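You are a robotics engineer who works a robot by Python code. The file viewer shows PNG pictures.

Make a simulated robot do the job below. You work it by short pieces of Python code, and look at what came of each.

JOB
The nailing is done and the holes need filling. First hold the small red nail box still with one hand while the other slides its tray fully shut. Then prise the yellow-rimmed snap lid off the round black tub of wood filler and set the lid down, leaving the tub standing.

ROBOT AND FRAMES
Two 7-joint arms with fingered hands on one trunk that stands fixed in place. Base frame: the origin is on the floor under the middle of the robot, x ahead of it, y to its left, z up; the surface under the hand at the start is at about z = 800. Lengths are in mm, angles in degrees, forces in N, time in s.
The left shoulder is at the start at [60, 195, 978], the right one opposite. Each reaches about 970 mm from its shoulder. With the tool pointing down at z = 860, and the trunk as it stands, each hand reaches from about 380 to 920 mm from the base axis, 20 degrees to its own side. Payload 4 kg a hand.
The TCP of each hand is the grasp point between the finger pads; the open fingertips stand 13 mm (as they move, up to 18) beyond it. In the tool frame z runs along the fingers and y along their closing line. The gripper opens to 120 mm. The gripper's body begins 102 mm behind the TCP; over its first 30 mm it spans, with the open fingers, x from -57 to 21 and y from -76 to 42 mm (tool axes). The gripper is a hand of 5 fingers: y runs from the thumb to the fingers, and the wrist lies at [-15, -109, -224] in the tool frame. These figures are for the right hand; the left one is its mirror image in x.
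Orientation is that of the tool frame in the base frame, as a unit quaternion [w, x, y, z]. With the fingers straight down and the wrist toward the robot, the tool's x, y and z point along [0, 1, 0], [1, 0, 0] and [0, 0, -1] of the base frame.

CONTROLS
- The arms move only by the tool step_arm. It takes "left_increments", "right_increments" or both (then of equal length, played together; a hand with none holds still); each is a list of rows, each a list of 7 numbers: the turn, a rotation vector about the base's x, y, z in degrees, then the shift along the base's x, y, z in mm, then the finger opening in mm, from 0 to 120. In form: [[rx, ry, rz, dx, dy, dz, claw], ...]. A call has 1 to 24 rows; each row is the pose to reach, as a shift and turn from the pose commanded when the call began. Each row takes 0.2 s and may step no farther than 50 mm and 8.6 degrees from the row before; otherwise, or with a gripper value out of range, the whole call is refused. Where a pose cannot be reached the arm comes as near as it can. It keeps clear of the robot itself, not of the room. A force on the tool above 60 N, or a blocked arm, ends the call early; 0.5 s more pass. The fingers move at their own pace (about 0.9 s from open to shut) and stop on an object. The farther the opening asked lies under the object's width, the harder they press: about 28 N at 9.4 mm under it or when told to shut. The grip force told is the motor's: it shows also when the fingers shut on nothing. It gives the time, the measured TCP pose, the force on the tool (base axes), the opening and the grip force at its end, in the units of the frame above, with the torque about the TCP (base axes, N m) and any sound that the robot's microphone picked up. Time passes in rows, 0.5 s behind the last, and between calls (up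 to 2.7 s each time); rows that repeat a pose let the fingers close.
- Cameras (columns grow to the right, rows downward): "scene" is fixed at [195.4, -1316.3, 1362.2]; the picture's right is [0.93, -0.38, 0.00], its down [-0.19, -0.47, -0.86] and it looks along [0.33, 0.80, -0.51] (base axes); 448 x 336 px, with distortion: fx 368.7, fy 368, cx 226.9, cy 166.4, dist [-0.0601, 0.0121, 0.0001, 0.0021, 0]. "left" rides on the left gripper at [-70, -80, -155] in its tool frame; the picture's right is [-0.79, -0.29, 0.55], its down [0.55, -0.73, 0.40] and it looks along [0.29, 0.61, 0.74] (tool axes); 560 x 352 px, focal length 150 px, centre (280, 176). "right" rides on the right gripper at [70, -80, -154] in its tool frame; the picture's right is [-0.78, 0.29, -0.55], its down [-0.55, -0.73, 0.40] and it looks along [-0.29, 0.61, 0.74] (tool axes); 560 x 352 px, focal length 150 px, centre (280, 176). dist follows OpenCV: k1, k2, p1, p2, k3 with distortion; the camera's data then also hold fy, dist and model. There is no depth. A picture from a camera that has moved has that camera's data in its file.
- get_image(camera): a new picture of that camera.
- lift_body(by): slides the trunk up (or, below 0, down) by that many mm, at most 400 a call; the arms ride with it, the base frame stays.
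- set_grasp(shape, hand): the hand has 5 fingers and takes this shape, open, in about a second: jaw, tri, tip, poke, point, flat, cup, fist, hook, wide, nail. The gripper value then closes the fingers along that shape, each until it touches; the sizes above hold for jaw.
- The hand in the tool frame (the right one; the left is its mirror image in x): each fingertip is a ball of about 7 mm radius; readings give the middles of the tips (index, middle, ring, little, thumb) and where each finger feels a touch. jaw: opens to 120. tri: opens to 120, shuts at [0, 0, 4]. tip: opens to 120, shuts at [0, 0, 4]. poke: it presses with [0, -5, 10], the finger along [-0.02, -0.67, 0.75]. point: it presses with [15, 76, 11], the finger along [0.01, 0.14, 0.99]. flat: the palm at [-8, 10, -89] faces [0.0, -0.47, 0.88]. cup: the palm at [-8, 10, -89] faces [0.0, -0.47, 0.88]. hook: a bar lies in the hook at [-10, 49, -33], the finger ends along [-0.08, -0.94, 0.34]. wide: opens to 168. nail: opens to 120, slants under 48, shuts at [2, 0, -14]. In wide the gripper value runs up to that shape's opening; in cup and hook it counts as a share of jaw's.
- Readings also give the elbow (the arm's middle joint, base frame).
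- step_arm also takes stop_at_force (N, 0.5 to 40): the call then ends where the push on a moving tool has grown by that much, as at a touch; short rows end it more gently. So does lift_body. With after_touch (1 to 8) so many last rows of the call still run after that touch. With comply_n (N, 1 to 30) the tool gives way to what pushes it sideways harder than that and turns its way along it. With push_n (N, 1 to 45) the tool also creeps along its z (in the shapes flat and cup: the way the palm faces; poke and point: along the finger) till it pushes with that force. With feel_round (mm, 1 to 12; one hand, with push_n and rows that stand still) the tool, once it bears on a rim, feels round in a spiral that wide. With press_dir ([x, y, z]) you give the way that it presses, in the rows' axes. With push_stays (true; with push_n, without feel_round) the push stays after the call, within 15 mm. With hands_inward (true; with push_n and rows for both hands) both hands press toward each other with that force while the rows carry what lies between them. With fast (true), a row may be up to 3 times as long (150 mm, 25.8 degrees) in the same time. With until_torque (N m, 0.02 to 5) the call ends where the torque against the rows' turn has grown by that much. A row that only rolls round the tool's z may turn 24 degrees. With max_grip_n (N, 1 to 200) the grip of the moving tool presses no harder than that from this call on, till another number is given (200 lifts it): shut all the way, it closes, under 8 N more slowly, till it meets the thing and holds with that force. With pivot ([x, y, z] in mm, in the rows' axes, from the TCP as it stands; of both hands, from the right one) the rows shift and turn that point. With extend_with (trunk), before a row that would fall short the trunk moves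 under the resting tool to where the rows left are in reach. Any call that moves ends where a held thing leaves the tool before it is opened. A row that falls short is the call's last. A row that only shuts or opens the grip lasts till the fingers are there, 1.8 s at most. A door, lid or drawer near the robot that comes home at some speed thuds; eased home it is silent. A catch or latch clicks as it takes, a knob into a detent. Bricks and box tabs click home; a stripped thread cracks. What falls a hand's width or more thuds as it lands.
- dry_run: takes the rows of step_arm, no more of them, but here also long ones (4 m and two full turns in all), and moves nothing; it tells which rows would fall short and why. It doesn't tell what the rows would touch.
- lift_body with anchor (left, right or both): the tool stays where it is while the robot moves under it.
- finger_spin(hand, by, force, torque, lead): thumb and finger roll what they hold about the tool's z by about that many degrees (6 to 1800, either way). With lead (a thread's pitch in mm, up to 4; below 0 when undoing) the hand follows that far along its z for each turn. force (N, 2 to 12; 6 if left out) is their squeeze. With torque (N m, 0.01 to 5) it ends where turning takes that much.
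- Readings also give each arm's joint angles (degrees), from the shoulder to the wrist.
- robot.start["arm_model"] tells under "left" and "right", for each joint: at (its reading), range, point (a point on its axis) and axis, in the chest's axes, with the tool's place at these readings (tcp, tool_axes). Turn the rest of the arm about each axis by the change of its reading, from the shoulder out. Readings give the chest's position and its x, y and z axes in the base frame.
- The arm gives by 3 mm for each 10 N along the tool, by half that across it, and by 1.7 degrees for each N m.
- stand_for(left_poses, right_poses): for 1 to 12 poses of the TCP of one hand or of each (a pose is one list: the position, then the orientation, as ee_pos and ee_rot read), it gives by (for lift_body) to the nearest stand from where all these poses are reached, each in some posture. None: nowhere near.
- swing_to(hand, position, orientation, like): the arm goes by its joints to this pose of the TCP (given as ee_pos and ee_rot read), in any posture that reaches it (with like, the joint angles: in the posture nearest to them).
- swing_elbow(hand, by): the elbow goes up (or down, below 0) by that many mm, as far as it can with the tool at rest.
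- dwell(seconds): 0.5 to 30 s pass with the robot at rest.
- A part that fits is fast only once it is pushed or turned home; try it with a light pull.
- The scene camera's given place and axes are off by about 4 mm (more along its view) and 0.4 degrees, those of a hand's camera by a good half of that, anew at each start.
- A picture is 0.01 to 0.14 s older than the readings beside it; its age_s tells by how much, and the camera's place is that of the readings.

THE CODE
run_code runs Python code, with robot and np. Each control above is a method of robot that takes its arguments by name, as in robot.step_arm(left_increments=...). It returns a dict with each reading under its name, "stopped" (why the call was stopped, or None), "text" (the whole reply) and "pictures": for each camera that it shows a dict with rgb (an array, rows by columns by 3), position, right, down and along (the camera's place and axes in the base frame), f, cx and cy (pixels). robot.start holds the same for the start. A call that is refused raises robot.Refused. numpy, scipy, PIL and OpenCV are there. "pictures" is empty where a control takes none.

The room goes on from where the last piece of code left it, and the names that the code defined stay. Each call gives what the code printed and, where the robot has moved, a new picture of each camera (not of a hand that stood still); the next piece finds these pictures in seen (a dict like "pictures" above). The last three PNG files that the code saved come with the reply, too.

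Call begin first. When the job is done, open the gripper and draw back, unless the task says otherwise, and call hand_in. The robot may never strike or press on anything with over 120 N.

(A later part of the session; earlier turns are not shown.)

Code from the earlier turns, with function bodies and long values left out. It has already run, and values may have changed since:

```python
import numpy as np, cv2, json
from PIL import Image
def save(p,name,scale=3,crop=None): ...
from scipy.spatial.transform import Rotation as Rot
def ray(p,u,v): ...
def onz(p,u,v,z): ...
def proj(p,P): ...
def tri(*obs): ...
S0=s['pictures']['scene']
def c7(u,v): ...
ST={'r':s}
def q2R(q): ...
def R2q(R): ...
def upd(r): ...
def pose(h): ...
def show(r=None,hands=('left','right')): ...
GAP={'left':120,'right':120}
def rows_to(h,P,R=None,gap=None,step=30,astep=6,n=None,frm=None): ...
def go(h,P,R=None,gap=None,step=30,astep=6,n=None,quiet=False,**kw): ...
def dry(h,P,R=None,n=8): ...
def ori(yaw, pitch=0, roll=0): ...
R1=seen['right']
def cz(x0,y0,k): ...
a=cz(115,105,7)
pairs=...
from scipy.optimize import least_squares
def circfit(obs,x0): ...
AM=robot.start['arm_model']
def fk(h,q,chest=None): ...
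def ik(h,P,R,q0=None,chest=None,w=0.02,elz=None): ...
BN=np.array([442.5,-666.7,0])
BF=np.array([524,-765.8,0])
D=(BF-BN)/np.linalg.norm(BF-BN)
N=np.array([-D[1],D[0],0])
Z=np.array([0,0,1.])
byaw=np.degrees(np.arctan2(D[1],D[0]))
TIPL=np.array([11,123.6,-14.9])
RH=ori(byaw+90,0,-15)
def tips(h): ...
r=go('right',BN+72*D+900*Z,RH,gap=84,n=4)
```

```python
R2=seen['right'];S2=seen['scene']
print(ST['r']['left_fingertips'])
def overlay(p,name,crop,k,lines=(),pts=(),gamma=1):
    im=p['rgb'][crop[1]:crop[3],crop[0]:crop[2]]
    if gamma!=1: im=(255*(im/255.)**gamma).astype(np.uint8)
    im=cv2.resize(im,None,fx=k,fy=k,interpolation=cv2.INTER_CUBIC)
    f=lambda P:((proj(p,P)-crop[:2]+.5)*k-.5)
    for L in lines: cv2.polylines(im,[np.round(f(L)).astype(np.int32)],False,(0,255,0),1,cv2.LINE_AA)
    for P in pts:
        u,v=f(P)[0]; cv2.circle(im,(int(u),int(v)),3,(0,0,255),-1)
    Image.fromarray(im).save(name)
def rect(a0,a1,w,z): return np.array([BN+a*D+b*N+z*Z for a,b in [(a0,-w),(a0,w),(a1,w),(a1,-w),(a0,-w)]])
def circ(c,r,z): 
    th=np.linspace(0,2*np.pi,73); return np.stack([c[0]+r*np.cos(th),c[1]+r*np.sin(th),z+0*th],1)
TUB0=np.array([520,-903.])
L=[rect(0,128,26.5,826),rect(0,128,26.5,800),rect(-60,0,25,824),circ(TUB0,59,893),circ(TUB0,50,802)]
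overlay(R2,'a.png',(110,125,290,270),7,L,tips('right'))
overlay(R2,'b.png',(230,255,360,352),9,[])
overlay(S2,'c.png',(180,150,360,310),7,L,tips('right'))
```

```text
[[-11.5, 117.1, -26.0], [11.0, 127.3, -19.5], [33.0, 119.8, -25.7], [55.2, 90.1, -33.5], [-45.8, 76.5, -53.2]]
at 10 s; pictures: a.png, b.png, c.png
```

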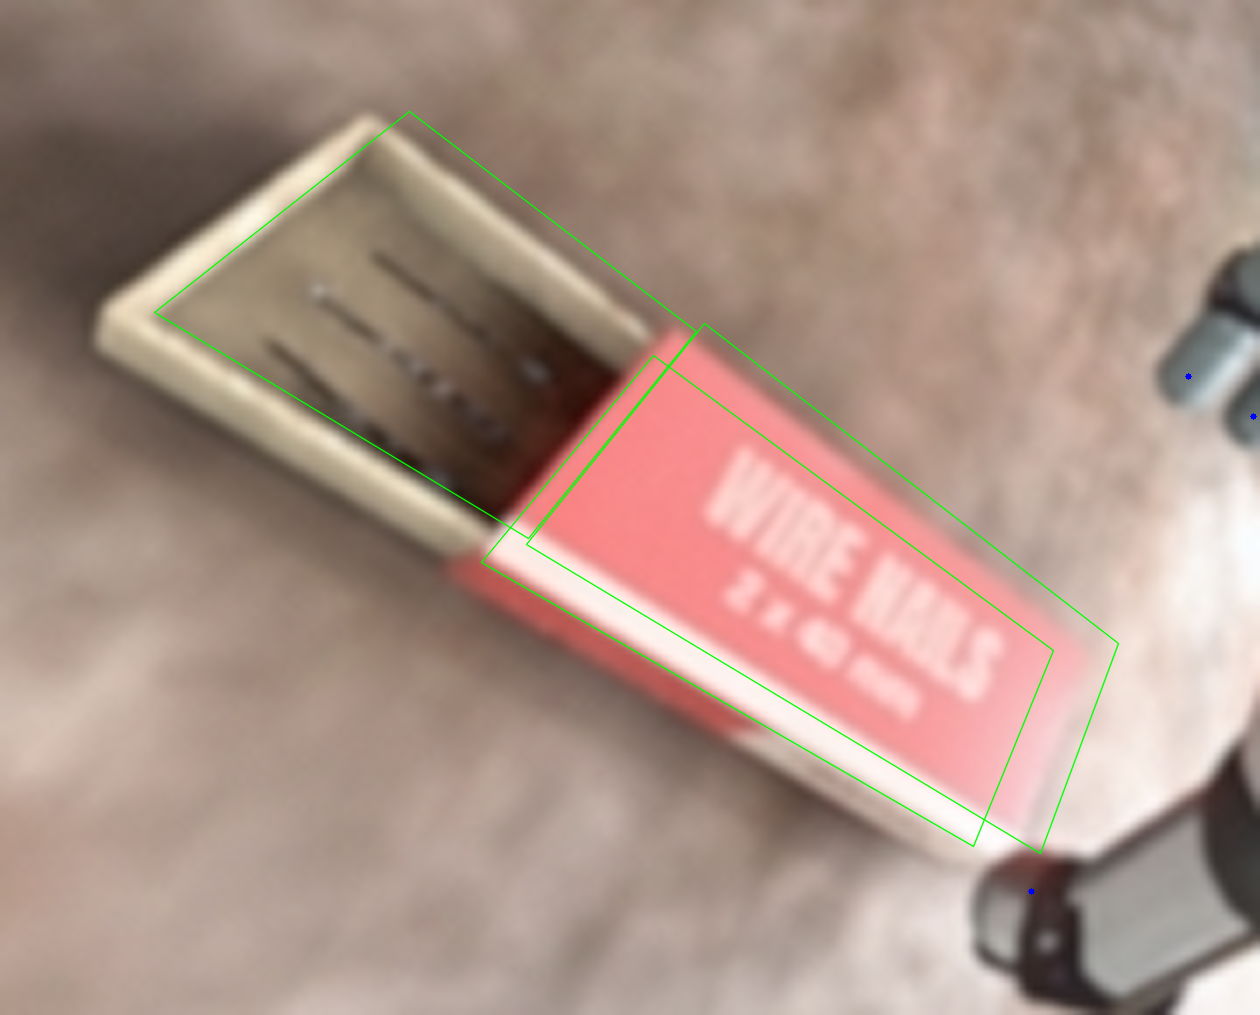

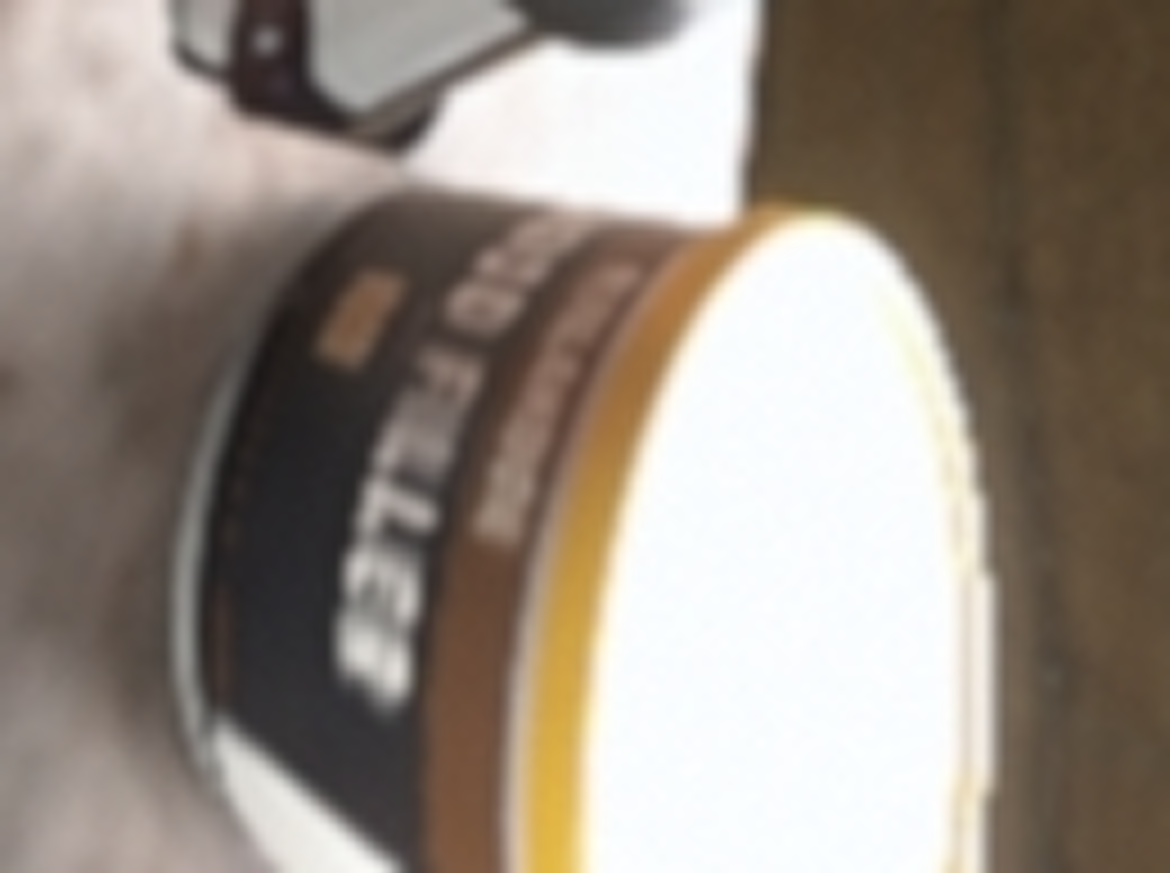

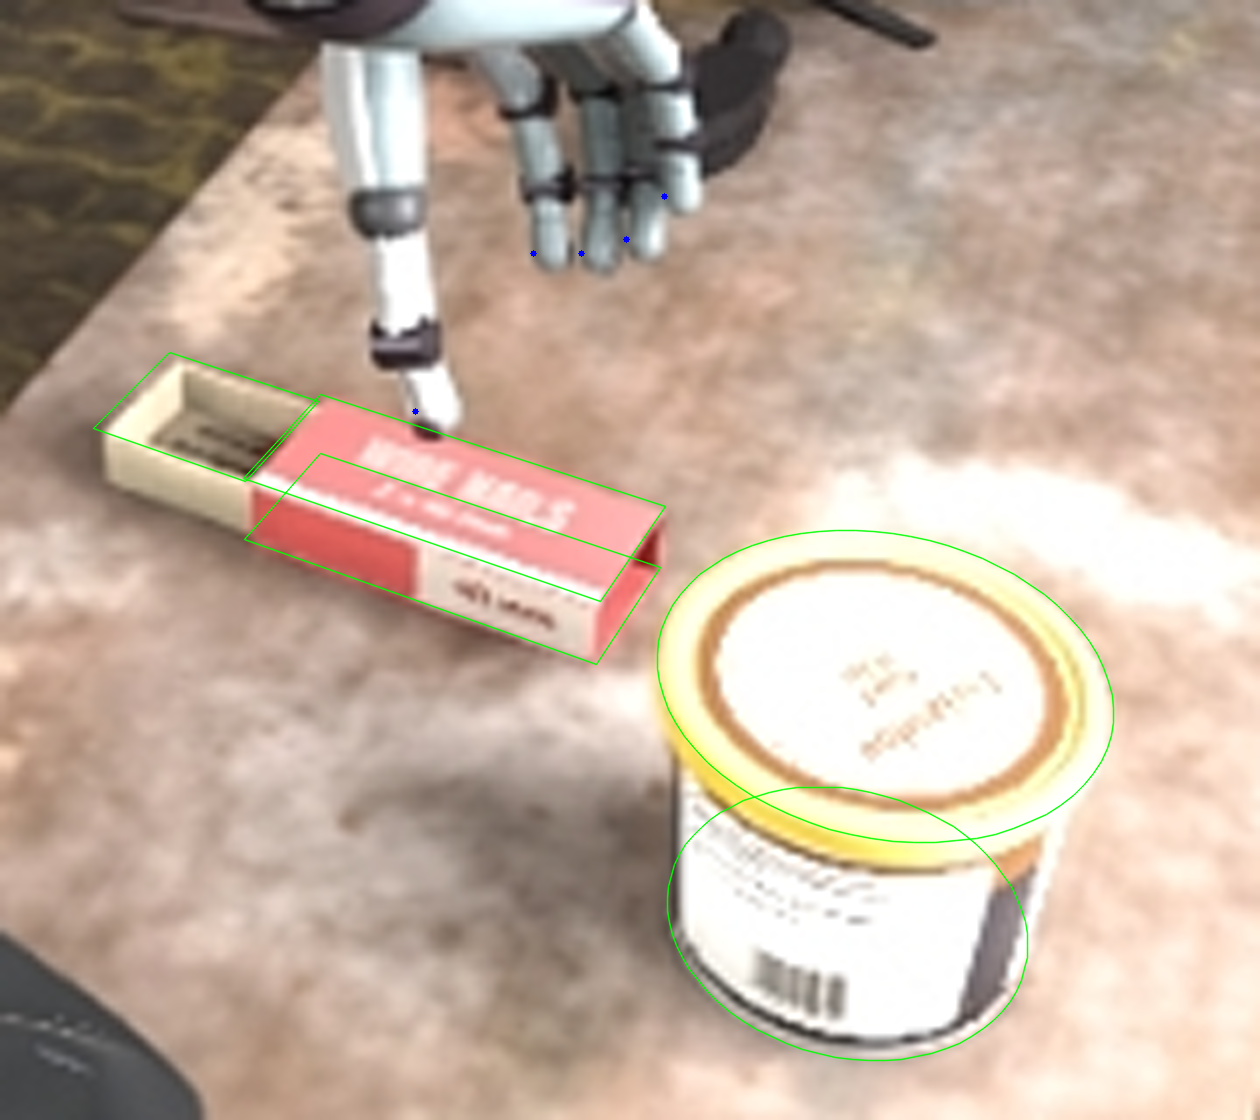

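```python
def adj(p,x):
    # x: rot(deg, camera axes) 3, shift (camera axes) 3
    M=np.array([p['right'],p['down'],p['along']],float).T
    M2=M@Rot.from_rotvec(np.radians(x[:3])).as_matrix()
    q=dict(p); q['position']=np.array(p['position'])+M@x[3:6]; q['right'],q['down'],q['along']=M2.T; return q
def boxpts(b):
    x,y,yaw,Ln,W,H,out,z0=b; d=np.array([np.cos(np.radians(yaw)),np.sin(np.radians(yaw)),0]); n=np.array([-d[1],d[0],0]); o=np.array([x,y,z0])
    f=lambda a,w,h:o+a*d+w*n+h*Z
    return dict(trayN=f(-out,-W/2+1.5,H-2),trayF=f(-out,W/2-1.5,H-2),slvNL=f(0,-W/2,H),slvFL=f(0,W/2,H),slvNR=f(Ln,-W/2,H),slvFR=f(Ln,W/2,H),slvNLb=f(0,-W/2,0),slvNRb=f(Ln,-W/2,0),trayNb=f(-out,-W/2+1.5,1.5))
a2=cz(110,125,7); s2=cz(180,150,7)
OB=[('scene',S0,k,c7(*v[0])) for k,v in pairs.items()]+[('right',R1,k,a(*v[1])) for k,v in pairs.items()]
OB+=[('scene',S0,k,c7(*v)) for k,v in dict(slvNLb=(252,328),slvNRb=(592,451),trayNb=(106,272)).items()]
OB+=[('right',R2,k,a2(*v)) for k,v in dict(trayN=(98,308),trayF=(368,114),slvNL=(482,545),slvFL=(678,325),slvFR=(1092,648),slvNLb=(443,572),trayNb=(96,350)).items()]
T2=tips('right')
KN=[('scene',S2,T2[i],s2(*v)) for i,v in enumerate([(552,253),(600,254),(647,238),(683,196)])]+[('right',R2,T2[0],a2(1188,377))]
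def res(x):
    cam={'scene':x[:6],'right':x[6:12]}; B=boxpts(x[12:]); o=[]
    for c,p,k,uv in OB: o+=list((proj(adj(p,cam[c]),B[k])[0]-uv)/0.6)
    for c,p,P,uv in KN: o+=list((proj(adj(p,cam[c]),P)[0]-uv)/1.0)
    o+=list(x[:3]/0.4)+list(x[3:6]/4)+list(x[6:9]/0.3)+list(x[9:12]/2.5)+[(x[19]-800)/4]
    return o
f=least_squares(res,[0]*12+[440,-667,-50.5,128,53,26,60,800]); print(np.round(f.x,2).tolist(),f.cost)
CAM={'scene':f.x[:6],'right':f.x[6:12],'left':np.zeros(6)}; BOX=f.x[12:]
print(np.round(f.fun,1))
```

```text
[0.09, -0.29, 0.06, -1.58, 1.28, -2.36, -0.25, 0.08, -0.33, 0.84, 0.32, 2.82, 438.07, -668.38, -50.74, 125.09, 51.67, 25.82, 58.7, 801.74] 18.464135518472865
[ 0.1 -0.1 -0.6 -1.5 -0.2  0.7 -0.3 -0.3 -0.   1.6 -0.  -0.8  0.1 -1.5  0.1  0.7 -0.8 -1.1  0.6  0.8 -0.3  2.5 -0.2  0.7  0.2  0.4  0.9  0.2  0.4 -0.2  0.7
  0.8  0.3 -1.4  0.9  0.9 -1.1 -0.   1.   0.5  0.  -1.3 -1.   0.  -0.1 -0.  -0.2 -0.2 -0.5  0.2 -0.1 -0.  -0.8 -0.9  0.2 -0.7  0.1 -0.4  0.3 -0.6 -0.8  0.3
 -1.1  0.3  0.1  1.1  0.4]
at 10 s; pictures: none, as the robot has not moved
```

```python
BN=np.array([BOX[0],BOX[1],0]); byaw=BOX[2]; D=np.array([np.cos(np.radians(byaw)),np.sin(np.radians(byaw)),0]); N=np.array([-D[1],D[0],0])
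RH=ori(byaw+90,0,-15)
r=go('right',BN+72*D+850*Z,RH,gap=80,step=15)
r=go('right',BN+72*D+819*Z,RH,gap=80,step=6,stop_at_force=4)
print(tips('right'))
```

```text
t 11.6 stopped None sound []
right pos [482.8, -724.0, 852.4] rot [0.119, 0.424, 0.896, -0.059] F [0.9, 0.2, -0.2] T [0.01, 0.01, 0.01] gap 79.8 grip 0.2 elbow [187.9, -464.8, 1171.0] q [56.7, 33.4, 8.3, 56.7, 22.9, 64.5, -107.4]
t 13.4 stopped None sound []
right pos [484.1, -724.4, 818.3] rot [0.118, 0.423, 0.897, -0.054] F [0.0, -0.1, 0.1] T [-0.02, -0.02, 0.01] gap 79.8 grip 0.0 elbow [191.7, -470.4, 1155.9] q [57.7, 36.0, 8.7, 57.4, 23.7, 62.3, -109.5]
[[ 517.3 -691.5  811.5]
 [ 527.7 -703.7  816.1]
 [ 538.1 -714.3  825.6]
 [ 546.3 -720.3  843.4]
 [ 447.9 -755.3  814. ]]
at 13 s; pictures: scene, right
```

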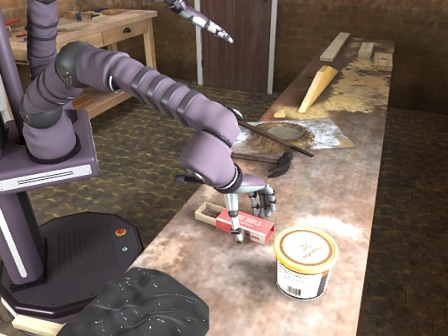

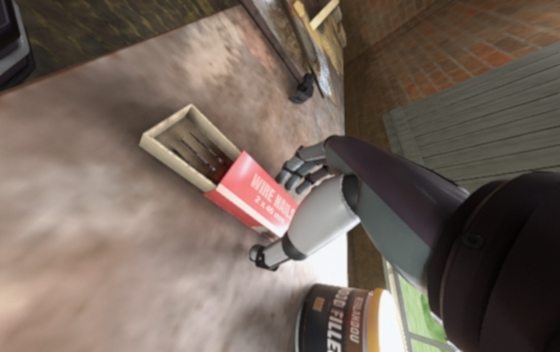

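```python
R3=seen['right'];S3=seen['scene']
def hold(h,gaps,**kw):
    GAP[h]=gaps[-1]
    r=upd(robot.step_arm(**{h+'_increments':[[0,0,0,0,0,0,float(g)] for g in gaps]},**kw)); show(r,(h,)); return r
r=hold('right',[70,62,56,50,46,42,40,40,40],max_grip_n=12)
print(r['text'])
```

```text
t 16.5 stopped None sound []
right pos [484.1, -724.3, 818.5] rot [0.118, 0.423, 0.897, -0.054] F [0.1, -0.3, -0.2] T [0.06, -0.02, 0.02] gap 46.9 grip 12.4 elbow [191.7, -470.4, 1155.9] q [57.7, 35.9, 8.7, 57.4, 23.7, 62.3, -109.6]
    right_mean force [0.13, -0.02, -0.03]
    right_touch [[5.6, 26.4, 3.6], [-10.6, 26.7, 4.9], [-26.9, 25.8, 0.3], None, [1.1, -25.2, 2.4]]
t: 16.5
left_ee_pos: [588.6, -66.2, 1061.5]
left_ee_rot: [-0.001, 0.707, 0.707, 0.0]
left_ft_force: [0.0, 0.2, 0.4]
left_mean force: [0.02, 0.06, -0.04]
left_ft_torque: [0.02, 0.0, 0.0]
left_finger_gap: 0.0
left_grasp_force: 0.0
left_shape: flat
left_fingertips: [[-11.5, 117.1, -26.0], [11.0, 127.3, -19.5], [33.0, 119.8, -25.7], [55.2, 90.1, -33.5], [-45.8, 76.5, -53.2]]
left_joint angles: [-83.0, 46.4, -63.4, 84.1, 6.3, 47.7, 27.4]
left_elbow: [127.1, 26.0, 1283.2]
right_ee_pos: [484.1, -724.3, 818.5]
right_ee_rot: [0.118, 0.423, 0.897, -0.054]
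right_ft_force: [0.1, -0.3, -0.2]
right_mean force: [0.13, -0.02, -0.03]
right_ft_torque: [0.06, -0.02, 0.02]
right_finger_gap: 46.9
right_grasp_force: 12.4
right_shape: jaw
right_fingertips: [[6.4, 30.4, 4.5], [-10.8, 31.2, 4.7], [-28.1, 30.8, -0.1], [-41.5, 28.8, -14.7], [1.2, -30.5, 3.1]]
right_touch: [[5.6, 26.4, 3.6], [-10.6, 26.7, 4.9], [-26.9, 25.8, 0.3], -, [1.1, -25.2, 2.4]]
right_joint angles: [57.7, 35.9, 8.7, 57.4, 23.7, 62.3, -109.6]
right_elbow: [191.7, -470.4, 1155.9]
right joints allow a turn about the tool's z of: [240.0, -40.0]
trunk travel left (down, up): [-400.0, 190.0]
chest position: [1.8, -1.3, 978.1]
chest axes: [[1.0, 0.0, -0.0015], [0.0, 1.0, 0.0022], [0.0015, -0.0022, 1.0]]
at 17 s; pictures: scene, right
```

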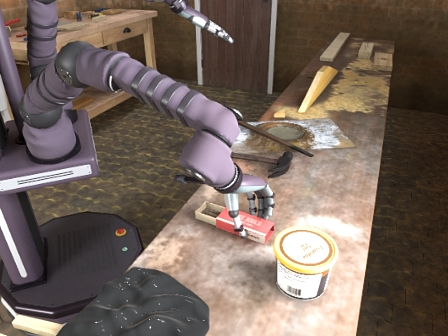

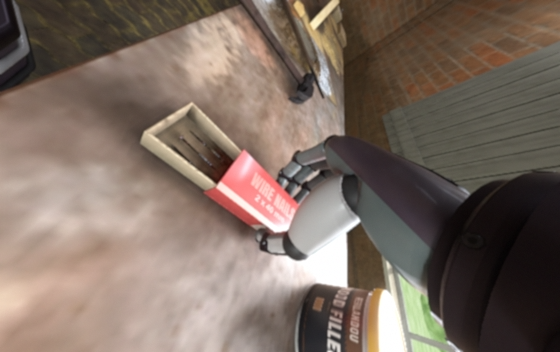

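```python
R4=seen['right'];S4=seen['scene']
TIPL=np.array([11,127.3,-19.5])
def segd(a0,a1,b0,b1):
    t=np.linspace(0,1,25)[:,None]; A=a0+(a1-a0)*t;B=b0+(b1-b0)*t
    return np.min(np.linalg.norm(A[:,None]-B[None],axis=2))
def links(h,q,chest=None):
    p,R,pts=fk(h,q,chest); return dict(up=(pts[1],pts[3]),fore=(pts[3],pts[5]),hand=(pts[5],p+R.apply([0,0,-80])))
def armdist(ql,qr):
    A=links('left',ql);B=links('right',qr); return {a+'-'+b:int(segd(*A[a],*B[b])) for a in A for b in B if segd(*A[a],*B[b])<260}
qr=ST['r']['right_joint angles']
for yaw,pitch in [(-58,12),(-62,12),(-66,12),(-62,18)]:
    R=ori(yaw,pitch)
    for a_ in (-90,-7):
        P=BN+a_*D+821*Z-R.apply(TIPL); q,e=ik('left',P,R,elz=1200,w=0.05)
        print(yaw,pitch,a_,q,round(e,1),fk('left',q)[2][[3,5]].round(0).tolist(),armdist(q,qr))
RL=ori(-62,14)
print(dry('left',BN-95*D+900*Z-RL.apply(TIPL),RL,n=20))
```

```text
-58 12 -90 [-94.9  75.6 -25.6  82.4  -4.3   0.5  34.8] 0.7 [[47.0, -115.0, 1150.0], [240.0, -365.0, 972.0]] {'up-up': 188, 'fore-up': 61, 'fore-fore': 214, 'hand-up': 151, 'hand-fore': 219}
-58 12 -7 [-77.1  81.1 -11.   66.4 -58.3   8.7  71.7] 1.0 [[147.0, -122.0, 1113.0], [292.0, -428.0, 972.0]] {'up-up': 170, 'fore-up': 108, 'fore-fore': 200, 'hand-up': 195, 'hand-fore': 200, 'hand-hand': 199}
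-62 12 -90 [-90.3  73.2 -21.   82.7  -1.   -0.7  23.5] 0.4 [[73.0, -108.0, 1162.0], [257.0, -355.0, 972.0]] {'up-up': 200, 'fore-up': 83, 'fore-fore': 222, 'hand-up': 162, 'hand-fore': 227}
-62 12 -7 [-75.6  80.6  -9.7  66.1 -48.6   6.5  57.6] 1.0 [[155.0, -118.0, 1115.0], [309.0, -419.0, 972.0]] {'up-up': 176, 'fore-up': 122, 'fore-fore': 210, 'hand-up': 206, 'hand-fore': 211, 'hand-hand': 199}
-66 12 -90 [-84.9  70.9 -15.8  83.5  -2.7  -1.9  16.6] 0.3 [[102.0, -99.0, 1172.0], [274.0, -347.0, 972.0]] {'up-up': 215, 'fore-up': 106, 'fore-fore': 230, 'hand-up': 175, 'hand-fore': 237}
-66 12 -7 [-72.3  79.8  -5.6  65.4 -41.9   6.2  43.9] 1.1 [[172.0, -112.0, 1117.0], [326.0, -411.0, 972.0]] {'up-up': 190, 'fore-up': 140, 'fore-fore': 222, 'hand-up': 218, 'hand-fore': 222, 'hand-hand': 199}
-62 18 -90 [-90.1  74.6 -20.5  81.2  24.9  -6.7  -2.1] 0.6 [[73.0, -113.0, 1154.0], [250.0, -343.0, 943.0]] {'up-up': 191, 'fore-up': 79, 'fore-fore': 246, 'hand-up': 176, 'hand-fore': 257}
-62 18 -7 [-84.1  85.2 -22.   64.3 -13.3  -1.3  35.3] 1.5 [[111.0, -137.0, 1093.0], [303.0, -406.0, 943.0]] {'up-up': 134, 'fore-up': 91, 'fore-fore': 229, 'hand-up': 220, 'hand-fore': 238, 'hand-hand': 205}
every row is in reach
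left fingertips at the last pose, as now bent (base frame): [[351.0, -594.0, 904.0], [377.0, -594.0, 901.0], [392.0, -575.0, 904.0], [398.0, -538.0, 905.0], [299.0, -569.0, 920.0]]
at 17 s; pictures: scene
```

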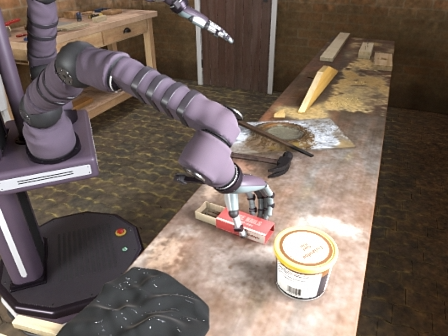

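```python
RL=ori(-68,12)
def tipgo(Pt,R=None,**kw):
    R=RL if R is None else R
    return go('left',np.array(Pt,float)-R.apply(TIPL),R,**kw)
r=tipgo([470,-510,960],step=25,astep=5)
print(r['left_fingertips'],tips('left'))
print(armdist(r['left_joint angles'],r['right_joint angles'])); show(r,('right',))
```

```text
t 21.2 stopped None sound []
left pos [415.3, -402.8, 916.1] rot [0.102, 0.976, 0.19, 0.019] F [-0.3, -0.7, 0.1] T [-0.01, 0.0, 0.03] gap 0.0 grip 0.1 elbow [172.9, 9.1, 1260.2] q [-68.5, 49.4, -8.1, 86.8, 9.2, 13.3, -14.6]
[[-11.5, 117.1, -26.0], [11.0, 127.3, -19.5], [33.0, 119.8, -25.7], [55.2, 90.1, -33.5], [-45.8, 76.5, -53.2]] [[ 445.7 -508.3  965.7]
 [ 470.8 -510.4  961.4]
 [ 487.9 -494.1  965.9]
 [ 497.  -457.4  967.4]
 [ 396.9 -479.1  984. ]]
{'fore-up': 253, 'hand-up': 249}
t 21.2 stopped None sound []
right pos [484.1, -724.3, 818.6] rot [0.118, 0.423, 0.897, -0.054] F [-0.6, -0.2, 0.7] T [0.03, 0.0, -0.03] gap 46.7 grip 12.0 elbow [191.7, -470.4, 1155.9] q [57.6, 35.9, 8.7, 57.5, 23.7, 62.3, -109.5]
    right_touch [[5.9, 26.1, 5.0], [-9.4, 26.0, 4.0], [-27.3, 26.1, 0.3], None, [0.5, -25.6, 4.0]]
at 21 s; pictures: scene, left
```

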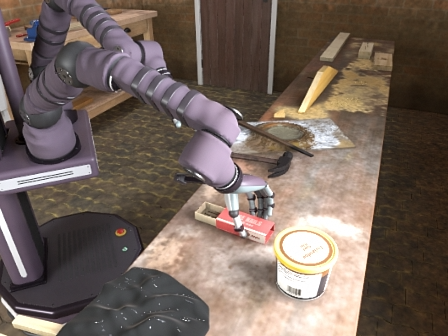

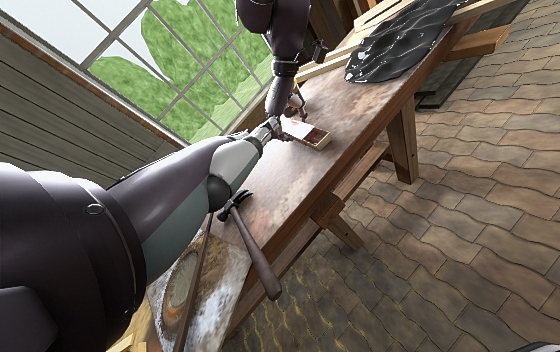

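```python
r=tipgo([420,-565,880],step=20)
print(armdist(r['left_joint angles'],r['right_joint angles']))
r=tipgo(BN-80*D+850*Z,step=12,stop_at_force=6)
print(tips('left'))
print(armdist(r['left_joint angles'],r['right_joint angles'])); show(r,('right',))
```

```text
t 22.8 stopped None sound []
left pos [364.0, -456.2, 833.4] rot [0.103, 0.976, 0.189, 0.02] F [0.4, -0.1, -0.4] T [0.05, 0.01, 0.0] gap 0.0 grip 0.1 elbow [143.7, -53.3, 1221.4] q [-76.2, 60.6, -10.8, 85.2, 11.6, 4.5, -9.3]
{'fore-up': 174, 'fore-fore': 243, 'hand-up': 196, 'hand-fore': 244}
t 26.5 stopped stopped in row 6 (left hand): the arm was blocked (arm near the other arm); the commanded pose is now the measured one sound []
left pos [336.3, -492.7, 806.1] rot [0.103, 0.976, 0.189, 0.02] F [0.5, -0.2, 0.1] T [0.03, -0.03, -0.01] gap 0.0 grip 0.0 elbow [123.1, -79.6, 1192.4] q [-80.6, 66.8, -12.1, 82.7, -1.3, 1.6, 8.7]
[[ 366.4 -598.2  856. ]
 [ 391.5 -600.3  851.7]
 [ 408.6 -584.1  856.2]
 [ 417.8 -547.4  857.7]
 [ 317.6 -568.9  874.1]]
{'up-up': 243, 'fore-up': 131, 'fore-fore': 221, 'hand-up': 173, 'hand-fore': 224}
t 26.5 stopped stopped in row 6 (left hand): the arm was blocked (arm near the other arm); the commanded pose is now the measured one sound []
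right pos [484.1, -724.4, 818.7] rot [0.118, 0.423, 0.897, -0.055] F [1.3, 1.1, 0.0] T [0.0, 0.02, 0.03] gap 46.9 grip 12.3 elbow [189.9, -469.9, 1159.7] q [57.6, 35.9, 8.7, 57.5, 23.6, 62.2, -109.5]
    right_touch [[6.5, 26.3, 5.5], [-11.6, 26.5, 3.9], [-26.4, 25.3, 0.9], None, [1.5, -25.0, 3.7]]
at 26 s; pictures: scene, left
```

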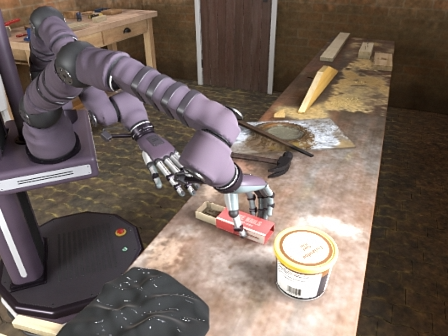

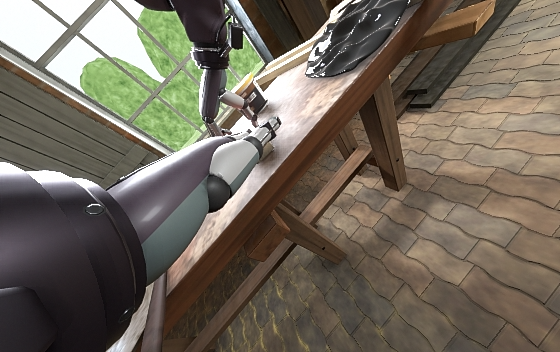

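```python
def swivel(h,q,chest=None):
    pts=fk(h,q,chest)[2]; u=pts[5]-pts[1]; u/=np.linalg.norm(u); l=np.cross(Z,u); l/=np.linalg.norm(l); up=np.cross(u,l); e=pts[3]-pts[1]
    return np.degrees(np.arctan2(e@l,e@up))
def iks(h,P,R,sw,q0=None,chest=None):
    q0=np.array(ST['r'][h+'_joint angles'] if q0 is None else q0,float); rg=np.array(AM[h]['range'])
    def res(q):
        p,Rr,pts=fk(h,q,chest)
        return [*(p-P),*(np.degrees((Rr*R.inv()).as_rotvec())*4),*(0.003*(q-q0)),0.3*(swivel(h,q,chest)-sw)]
    f=least_squares(res,np.clip(q0,rg[:,0]+3.1,rg[:,1]-3.1),bounds=(rg[:,0]+3,rg[:,1]-3))
    return f.x,float(np.linalg.norm(f.fun[:6]))
ql=ST['r']['left_joint angles'];qr=ST['r']['right_joint angles']
print(swivel('left',ql),swivel('right',qr))
for sw in (0,20,40,60):
    for a_ in (-80,-7):
        q,e=iks('left',BN+a_*D+821*Z-RL.apply(TIPL),RL,sw); print('L',sw,a_,q,round(e,1),fk('left',q)[2][3],armdist(q,qr))
for sw in (-20,-40,-60):
    q,e=iks('right',*pose('right'),sw); print('R',sw,q,round(e,1),fk('right',q)[2][3],armdist(ql,q))
```

```text
-14.384810150296836 -6.9117124725256245
L 0 -80 [-80.5  70.9 -11.9  80.5  -0.5  -0.3   8.7] 0.7 [ 124.7  -97.7 1169.7] {'up-up': 220, 'fore-up': 124, 'fore-fore': 233, 'hand-up': 189, 'hand-fore': 241}
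L 0 -7 [-67.6  78.8  -1.   67.7 -58.7   5.3  53.8] 0.0 [ 195.  -102.3 1119.2] {'up-up': 211, 'fore-up': 159, 'fore-fore': 228, 'hand-up': 225, 'hand-fore': 228, 'hand-hand': 198}
L 20 -80 [-80.1  70.8 -11.5  80.6  -0.9  -0.3   8.6] 1.6 [ 126.8  -97.  1170.2] {'up-up': 221, 'fore-up': 125, 'fore-fore': 234, 'hand-up': 189, 'hand-fore': 242}
L 20 -7 [-58.1  78.9  10.8  69.7 -90.8  10.8  73.8] 0.0 [ 240.   -81.1 1111.6] {'up-up': 246, 'fore-up': 184, 'fore-fore': 228, 'hand-up': 225, 'hand-fore': 228, 'hand-hand': 198}
L 40 -80 [-79.7  70.7 -11.1  80.6  -1.2  -0.3   8.5] 2.6 [ 128.8  -96.2 1170.6] {'up-up': 223, 'fore-up': 127, 'fore-fore': 235, 'hand-up': 190, 'hand-fore': 242}
L 40 -7 [ -48.8   82.3   27.2   69.4 -101.3   21.1   69.7] 0.0 [ 279.6  -62.8 1086.3] {'fore-up': 203, 'fore-fore': 228, 'hand-up': 225, 'hand-fore': 228, 'hand-hand': 198}
L 60 -80 [-79.2  70.6 -10.7  80.6  -1.5  -0.3   8.5] 3.5 [ 130.9  -95.5 1170.9] {'up-up': 224, 'fore-up': 128, 'fore-fore': 235, 'hand-up': 191, 'hand-fore': 243}
L 60 -7 [ -41.1   88.4   43.1   68.9 -110.1   31.5   63.2] 0.0 [ 308.6  -49.2 1047.5] {'fore-up': 216, 'fore-fore': 228, 'hand-up': 225, 'hand-fore': 228, 'hand-hand': 198}
R -20 [  69.    37.1   30.1   59.9    7.8   59.2 -102.2] 0.0 [ 162.9 -488.5 1149.2] {'up-up': 243, 'fore-up': 145, 'fore-fore': 240, 'hand-up': 187, 'hand-fore': 242}
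R -40 [ 83.   42.2  57.4  65.  -15.   57.3 -90.4] 0.0 [ 121.8 -512.2 1125.3] {'up-up': 243, 'fore-up': 163, 'hand-up': 205}
R -60 [ 91.2  50.7  77.8  69.3 -36.   59.6 -79.1] 0.0 [  91.  -532.1 1085.7] {'up-up': 243, 'fore-up': 176, 'hand-up': 217}
at 26 s; pictures: none, as the robot has not moved
```

```python
r=upd(robot.swing_elbow(hand='right',by=-40)); show(r)
print(swivel('right',r['right_joint angles']),armdist(r['left_joint angles'],r['right_joint angles']))
```

```text
t 28.4 stopped None sound []
left pos [336.1, -492.8, 806.3] rot [0.103, 0.976, 0.189, 0.02] F [-0.4, 0.3, 0.7] T [0.0, -0.01, -0.02] gap 0.0 grip 0.1 elbow [121.0, -80.9, 1190.8] q [-80.6, 66.7, -12.1, 82.7, -1.3, 1.6, 8.7]
right pos [483.9, -724.5, 818.7] rot [0.118, 0.424, 0.897, -0.054] F [0.5, 0.0, 0.3] T [0.02, 0.04, -0.02] gap 45.7 grip 12.1 elbow [113.4, -513.8, 1122.3] q [85.2, 42.9, 61.2, 66.5, -18.1, 57.0, -88.5]
    right_touch [[6.1, 25.7, 5.4], [-10.9, 25.9, 4.6], [-26.3, 25.2, 1.5], None, [0.0, -24.8, 3.4]]
-42.963654763466906 {'up-up': 244, 'fore-up': 166, 'hand-up': 209}
at 28 s; pictures: scene
```

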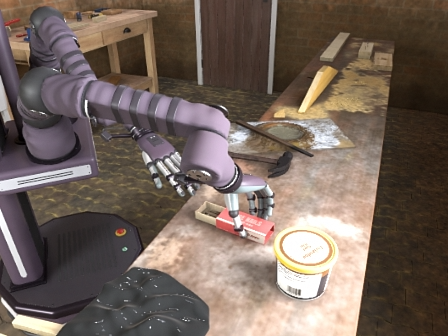

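```python
RL=ori(-68,9)
r=tipgo(BN-80*D+821*Z,step=6,stop_at_force=4)
print(tips('left'))
print(armdist(r['left_joint angles'],r['right_joint angles']))
print(dry('left',BN-5*D+821*Z-RL.apply(TIPL),RL,n=10))
def img(c):
    r=robot.get_image(camera=c); return adj(r['pictures'][c],CAM[c])
R5=img('right');S5=img('scene')
L=[rect(0,125,26,827.5),rect(-59,0,24.5,825.5)]
overlay(R5,'a.png',(70,60,310,260),5,L,tips('left'))
overlay(S5,'c.png',(140,150,300,260),8,L,tips('left'))
```

```text
t 29.9 stopped None sound []
left pos [329.0, -495.2, 782.1] rot [0.077, 0.979, 0.19, 0.019] F [-0.6, 0.7, 0.7] T [0.01, -0.01, 0.01] gap 0.0 grip 0.1 elbow [122.8, -94.6, 1173.3] q [-80.7, 69.9, -11.9, 79.8, -1.6, 4.4, 9.6]
[[ 359.8 -603.   826.2]
 [ 384.9 -604.9  821.5]
 [ 402.1 -588.9  826.6]
 [ 411.2 -552.2  829.8]
 [ 311.2 -574.8  846.3]]
{'up-up': 227, 'fore-up': 155, 'hand-up': 210}
every row is in reach
left fingertips at the last pose, as now bent (base frame): [[411.0, -664.0, 826.0], [437.0, -666.0, 821.0], [453.0, -649.0, 825.0], [464.0, -612.0, 829.0], [363.0, -635.0, 846.0]]
at 30 s; pictures: scene, left, a.png, c.png
```

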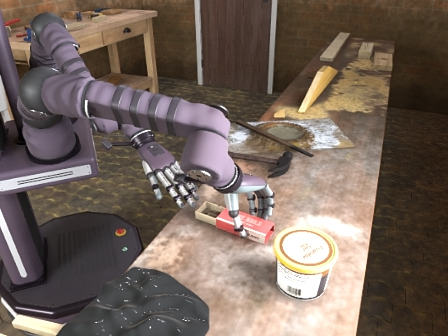

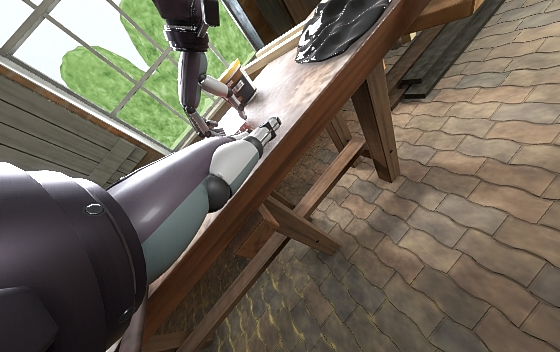

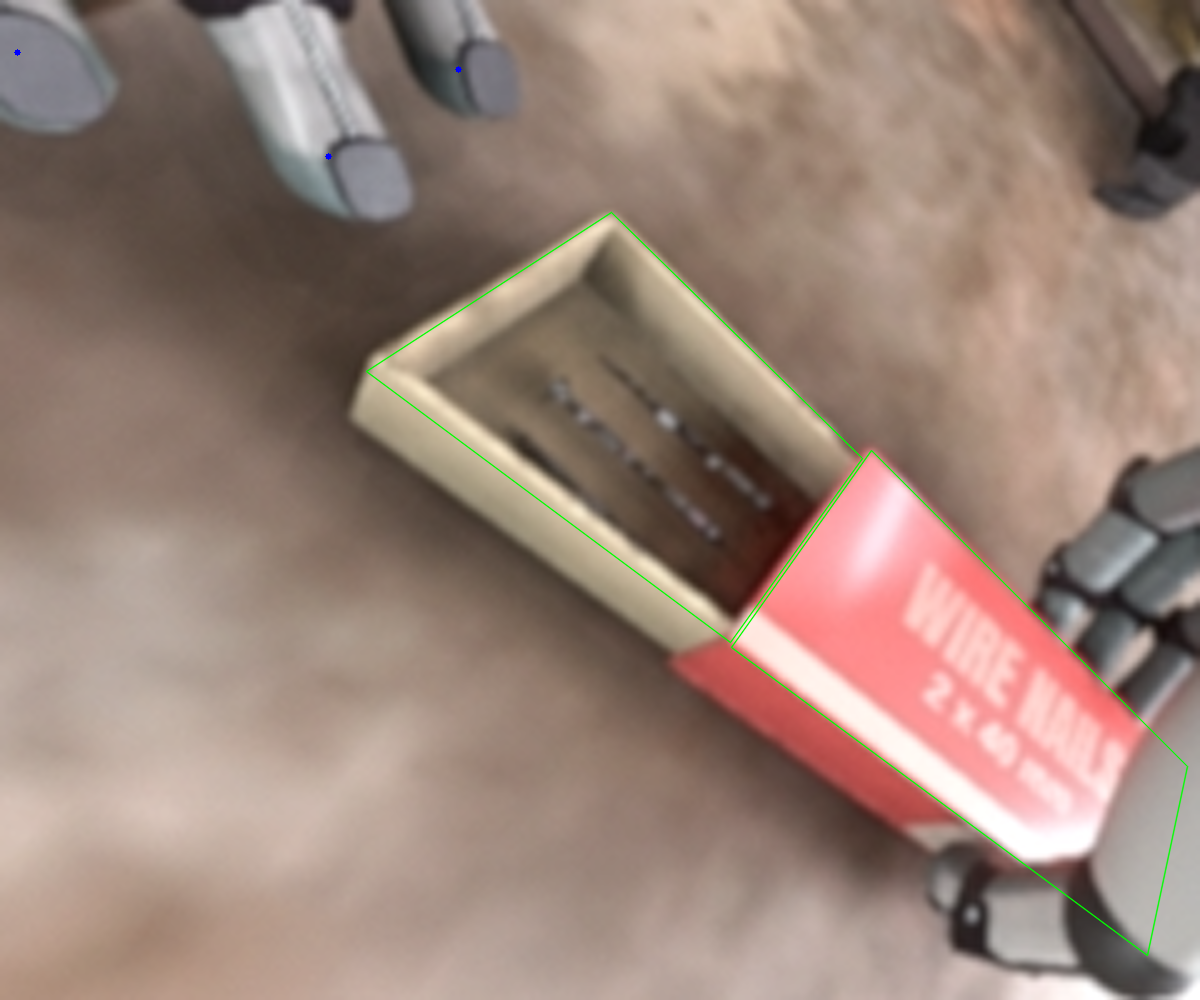

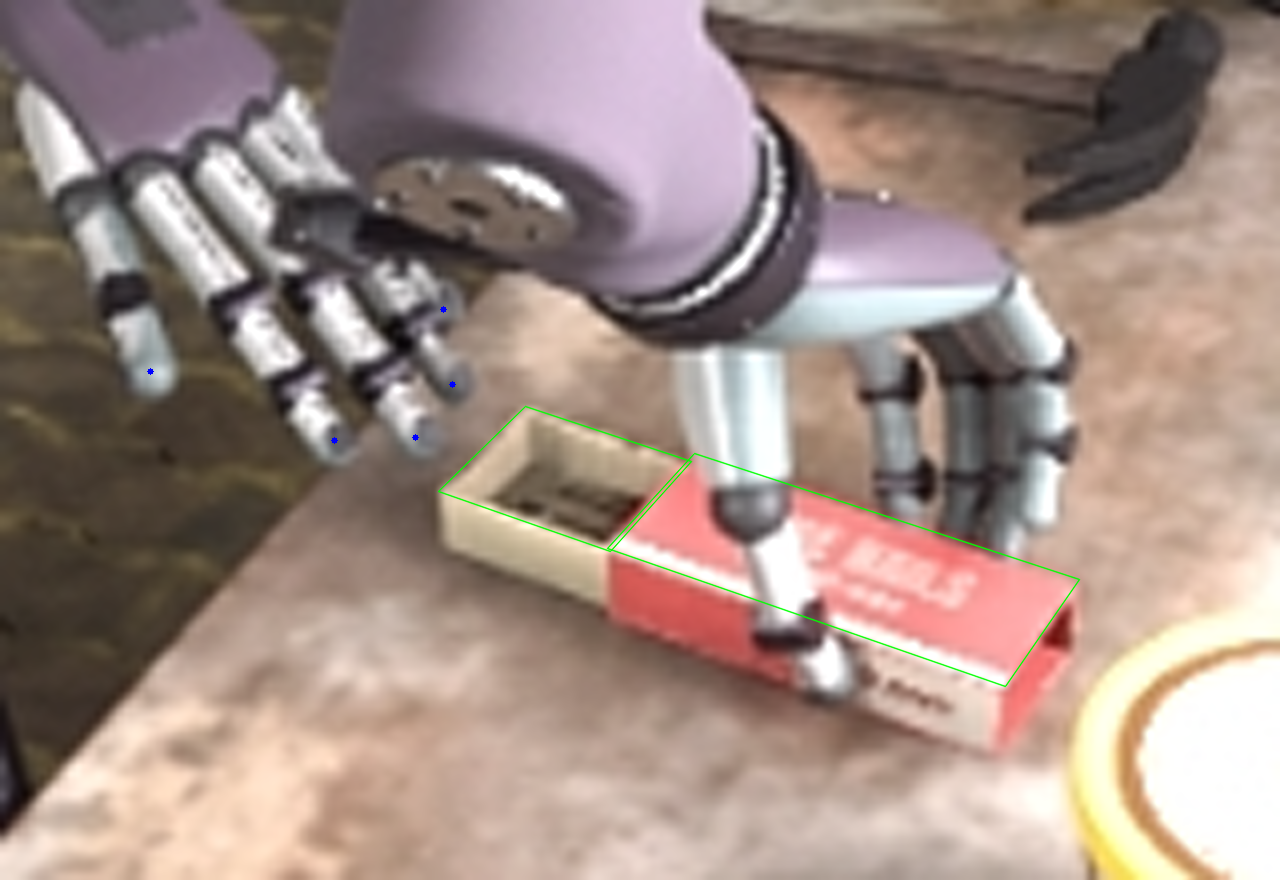

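```python
r=tipgo(BN-76*D+819*Z,n=2)
r=tipgo(BN-25*D+819*Z,step=4,stop_at_force=8)
print([((t-BN)@D,(t-BN)@N,t[2]) for t in tips('left')[:3]]); show(r,('right',))
R5=img('right');S5=img('scene')
L=[rect(0,125,26,827.5)]
overlay(R5,'a.png',(70,60,310,260),5,L,tips('left'))
overlay(S5,'c.png',(140,150,300,260),8,L,tips('left'))
```

```text
t 30.8 stopped None sound []
left pos [336.7, -500.7, 779.1] rot [0.077, 0.979, 0.19, 0.011] F [-0.5, 0.0, -1.0] T [0.0, -0.01, 0.01] gap 0.0 grip 0.0 elbow [135.9, -93.6, 1167.4] q [-79.0, 70.9, -10.5, 77.6, -2.3, 5.4, 9.3]
t 33.8 stopped None sound []
left pos [363.9, -540.2, 780.1] rot [0.078, 0.979, 0.19, 0.014] F [-0.9, -0.5, 0.9] T [0.0, -0.07, -0.04] gap 0.0 grip 0.0 elbow [157.3, -113.3, 1128.1] q [-75.0, 78.0, -8.0, 62.5, -5.9, 12.7, 9.6]
    left_touch [None, [14.3, 136.4, -18.4], None, None, None]
[(np.float64(-43.101405037042234), np.float64(-20.368025265166782), np.float64(824.291079523711)), (np.float64(-24.79878428173734), np.float64(-2.7222115468201844), np.float64(820.6264742646288)), (np.float64(-27.271884622621826), np.float64(21.309970346032664), np.float64(824.3221485160683))]
t 33.8 stopped None sound []
right pos [484.1, -724.4, 818.6] rot [0.118, 0.424, 0.896, -0.054] F [-0.4, 0.0, 0.2] T [-0.01, 0.02, -0.02] gap 45.7 grip 12.3 elbow [113.4, -513.8, 1122.3] q [85.1, 42.9, 61.1, 66.6, -18.0, 56.9, -88.6]
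    right_touch [[6.0, 26.2, 5.0], [-10.3, 26.3, 4.5], [-26.4, 25.8, 0.2], None, [0.0, -25.3, 4.2]]
at 34 s; pictures: scene, left, a.png, c.png
```

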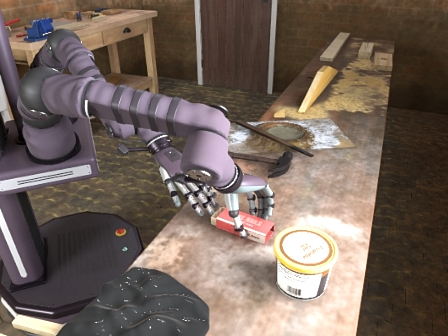

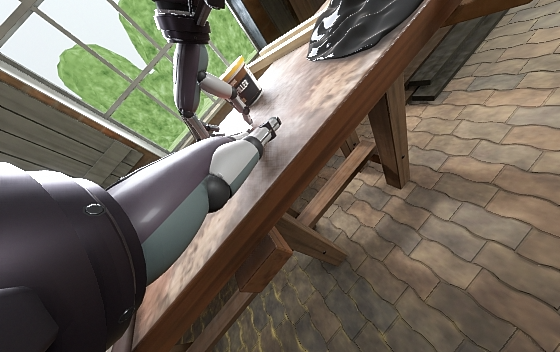

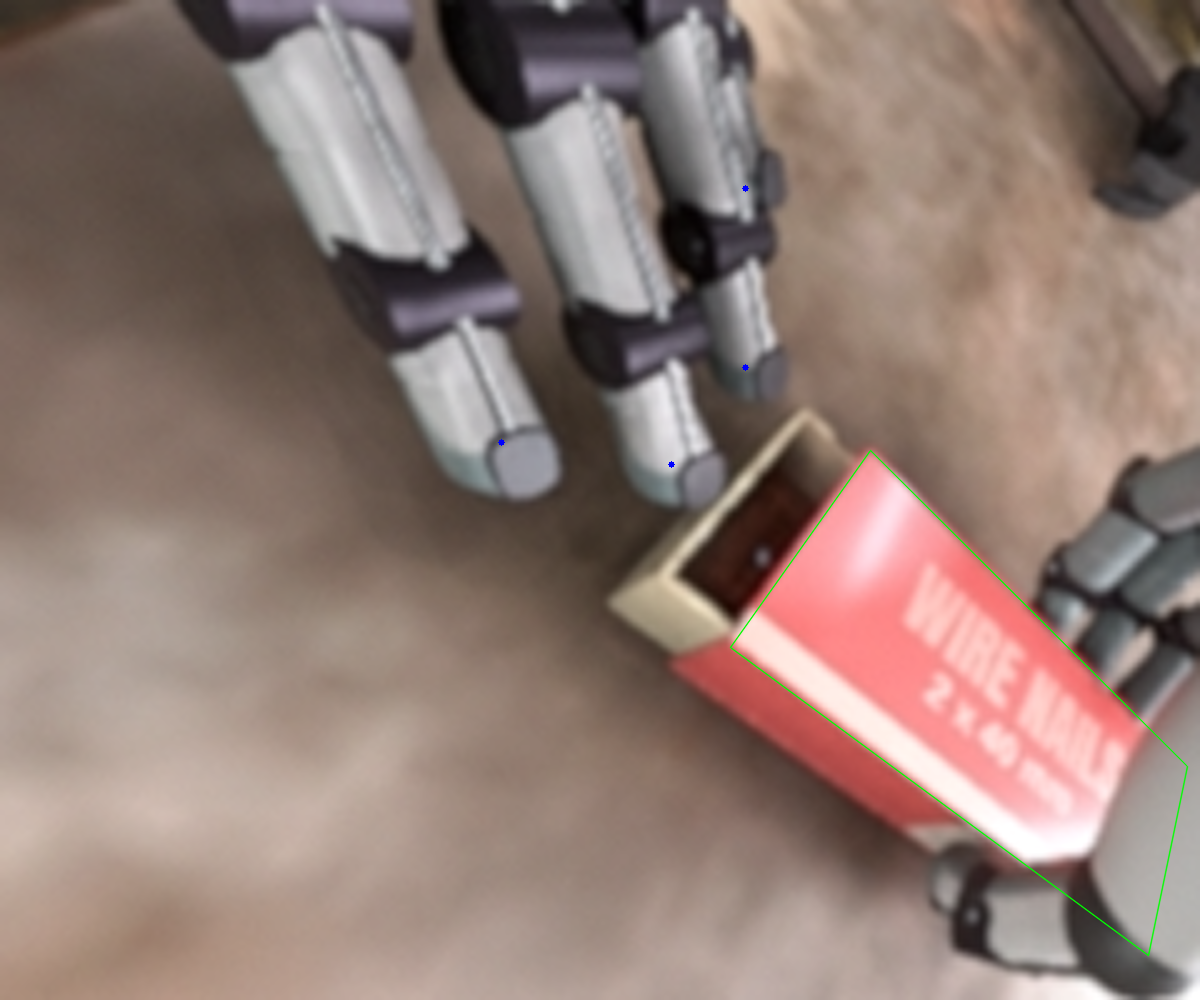

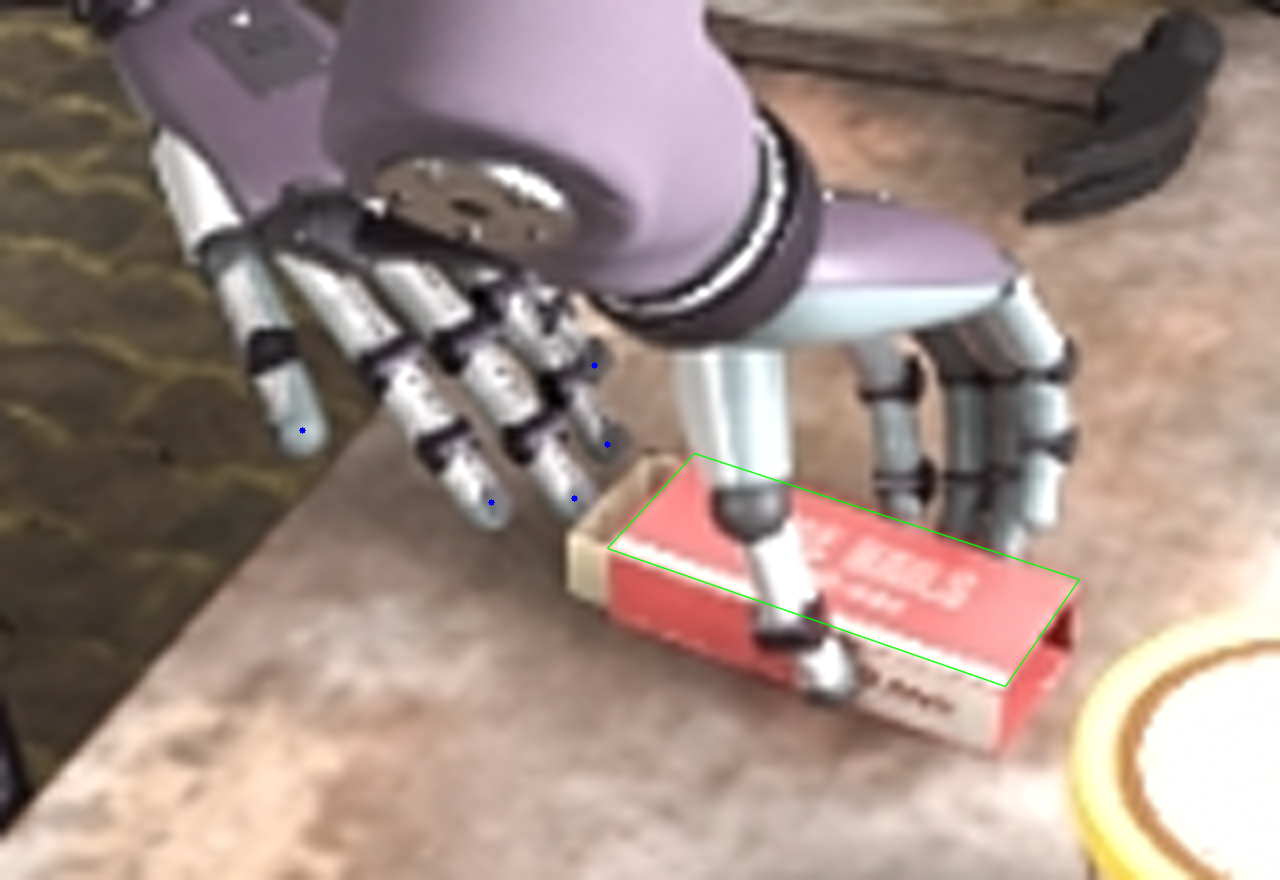

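```python
def nudge(h,d,n=4,rv=(0,0,0),gap=None,rep=0,**kw):
    g=GAP[h] if gap is None else gap; GAP[h]=g
    rows=[[*[float(x)*k/n for x in rv],*[float(x)*k/n for x in d],float(g)] for k in range(1,n+1)]
    rows+=[rows[-1]]*rep
    r=upd(robot.step_arm(**{h+'_increments':rows},**kw)); show(r,(h,)); return r
r=nudge('left',13*D,n=8,stop_at_force=5)
print([np.round(((t-BN)@D,(t-BN)@N,t[2]),1) for t in tips('left')[:3]]); show(r,('right',))
R5=img('right');S5=img('scene')
overlay(R5,'a.png',(180,115,280,215),10,[],tips('left'))
overlay(S5,'c.png',(195,190,290,255),12,[],tips('left'))
```

```text
t 36.0 stopped None sound []
left pos [372.8, -549.4, 779.7] rot [0.078, 0.979, 0.19, 0.014] F [-0.7, -0.2, -0.3] T [-0.02, -0.01, 0.02] gap 0.0 grip 0.1 elbow [165.4, -115.7, 1115.9] q [-73.7, 80.3, -7.0, 57.7, -7.1, 15.0, 9.5]
    left_touch [None, [14.8, 133.2, -16.1], None, None, None]
[array([-30.3, -19.3, 823.9]), array([-13.9,  -0. , 813.7]), array([-14.5,  22.4, 823.9])]
t 36.0 stopped None sound []
right pos [484.1, -724.4, 818.6] rot [0.118, 0.424, 0.896, -0.054] F [-0.1, -0.1, 1.2] T [0.0, 0.02, 0.0] gap 45.7 grip 11.5 elbow [113.4, -513.8, 1122.3] q [85.1, 42.9, 61.1, 66.6, -18.0, 56.9, -88.6]
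    right_touch [[5.9, 26.4, 5.6], [-11.6, 25.8, 3.5], [-27.0, 26.1, 0.2], None, [-0.1, -25.4, 3.6]]
at 36 s; pictures: scene, left, a.png, c.png
```

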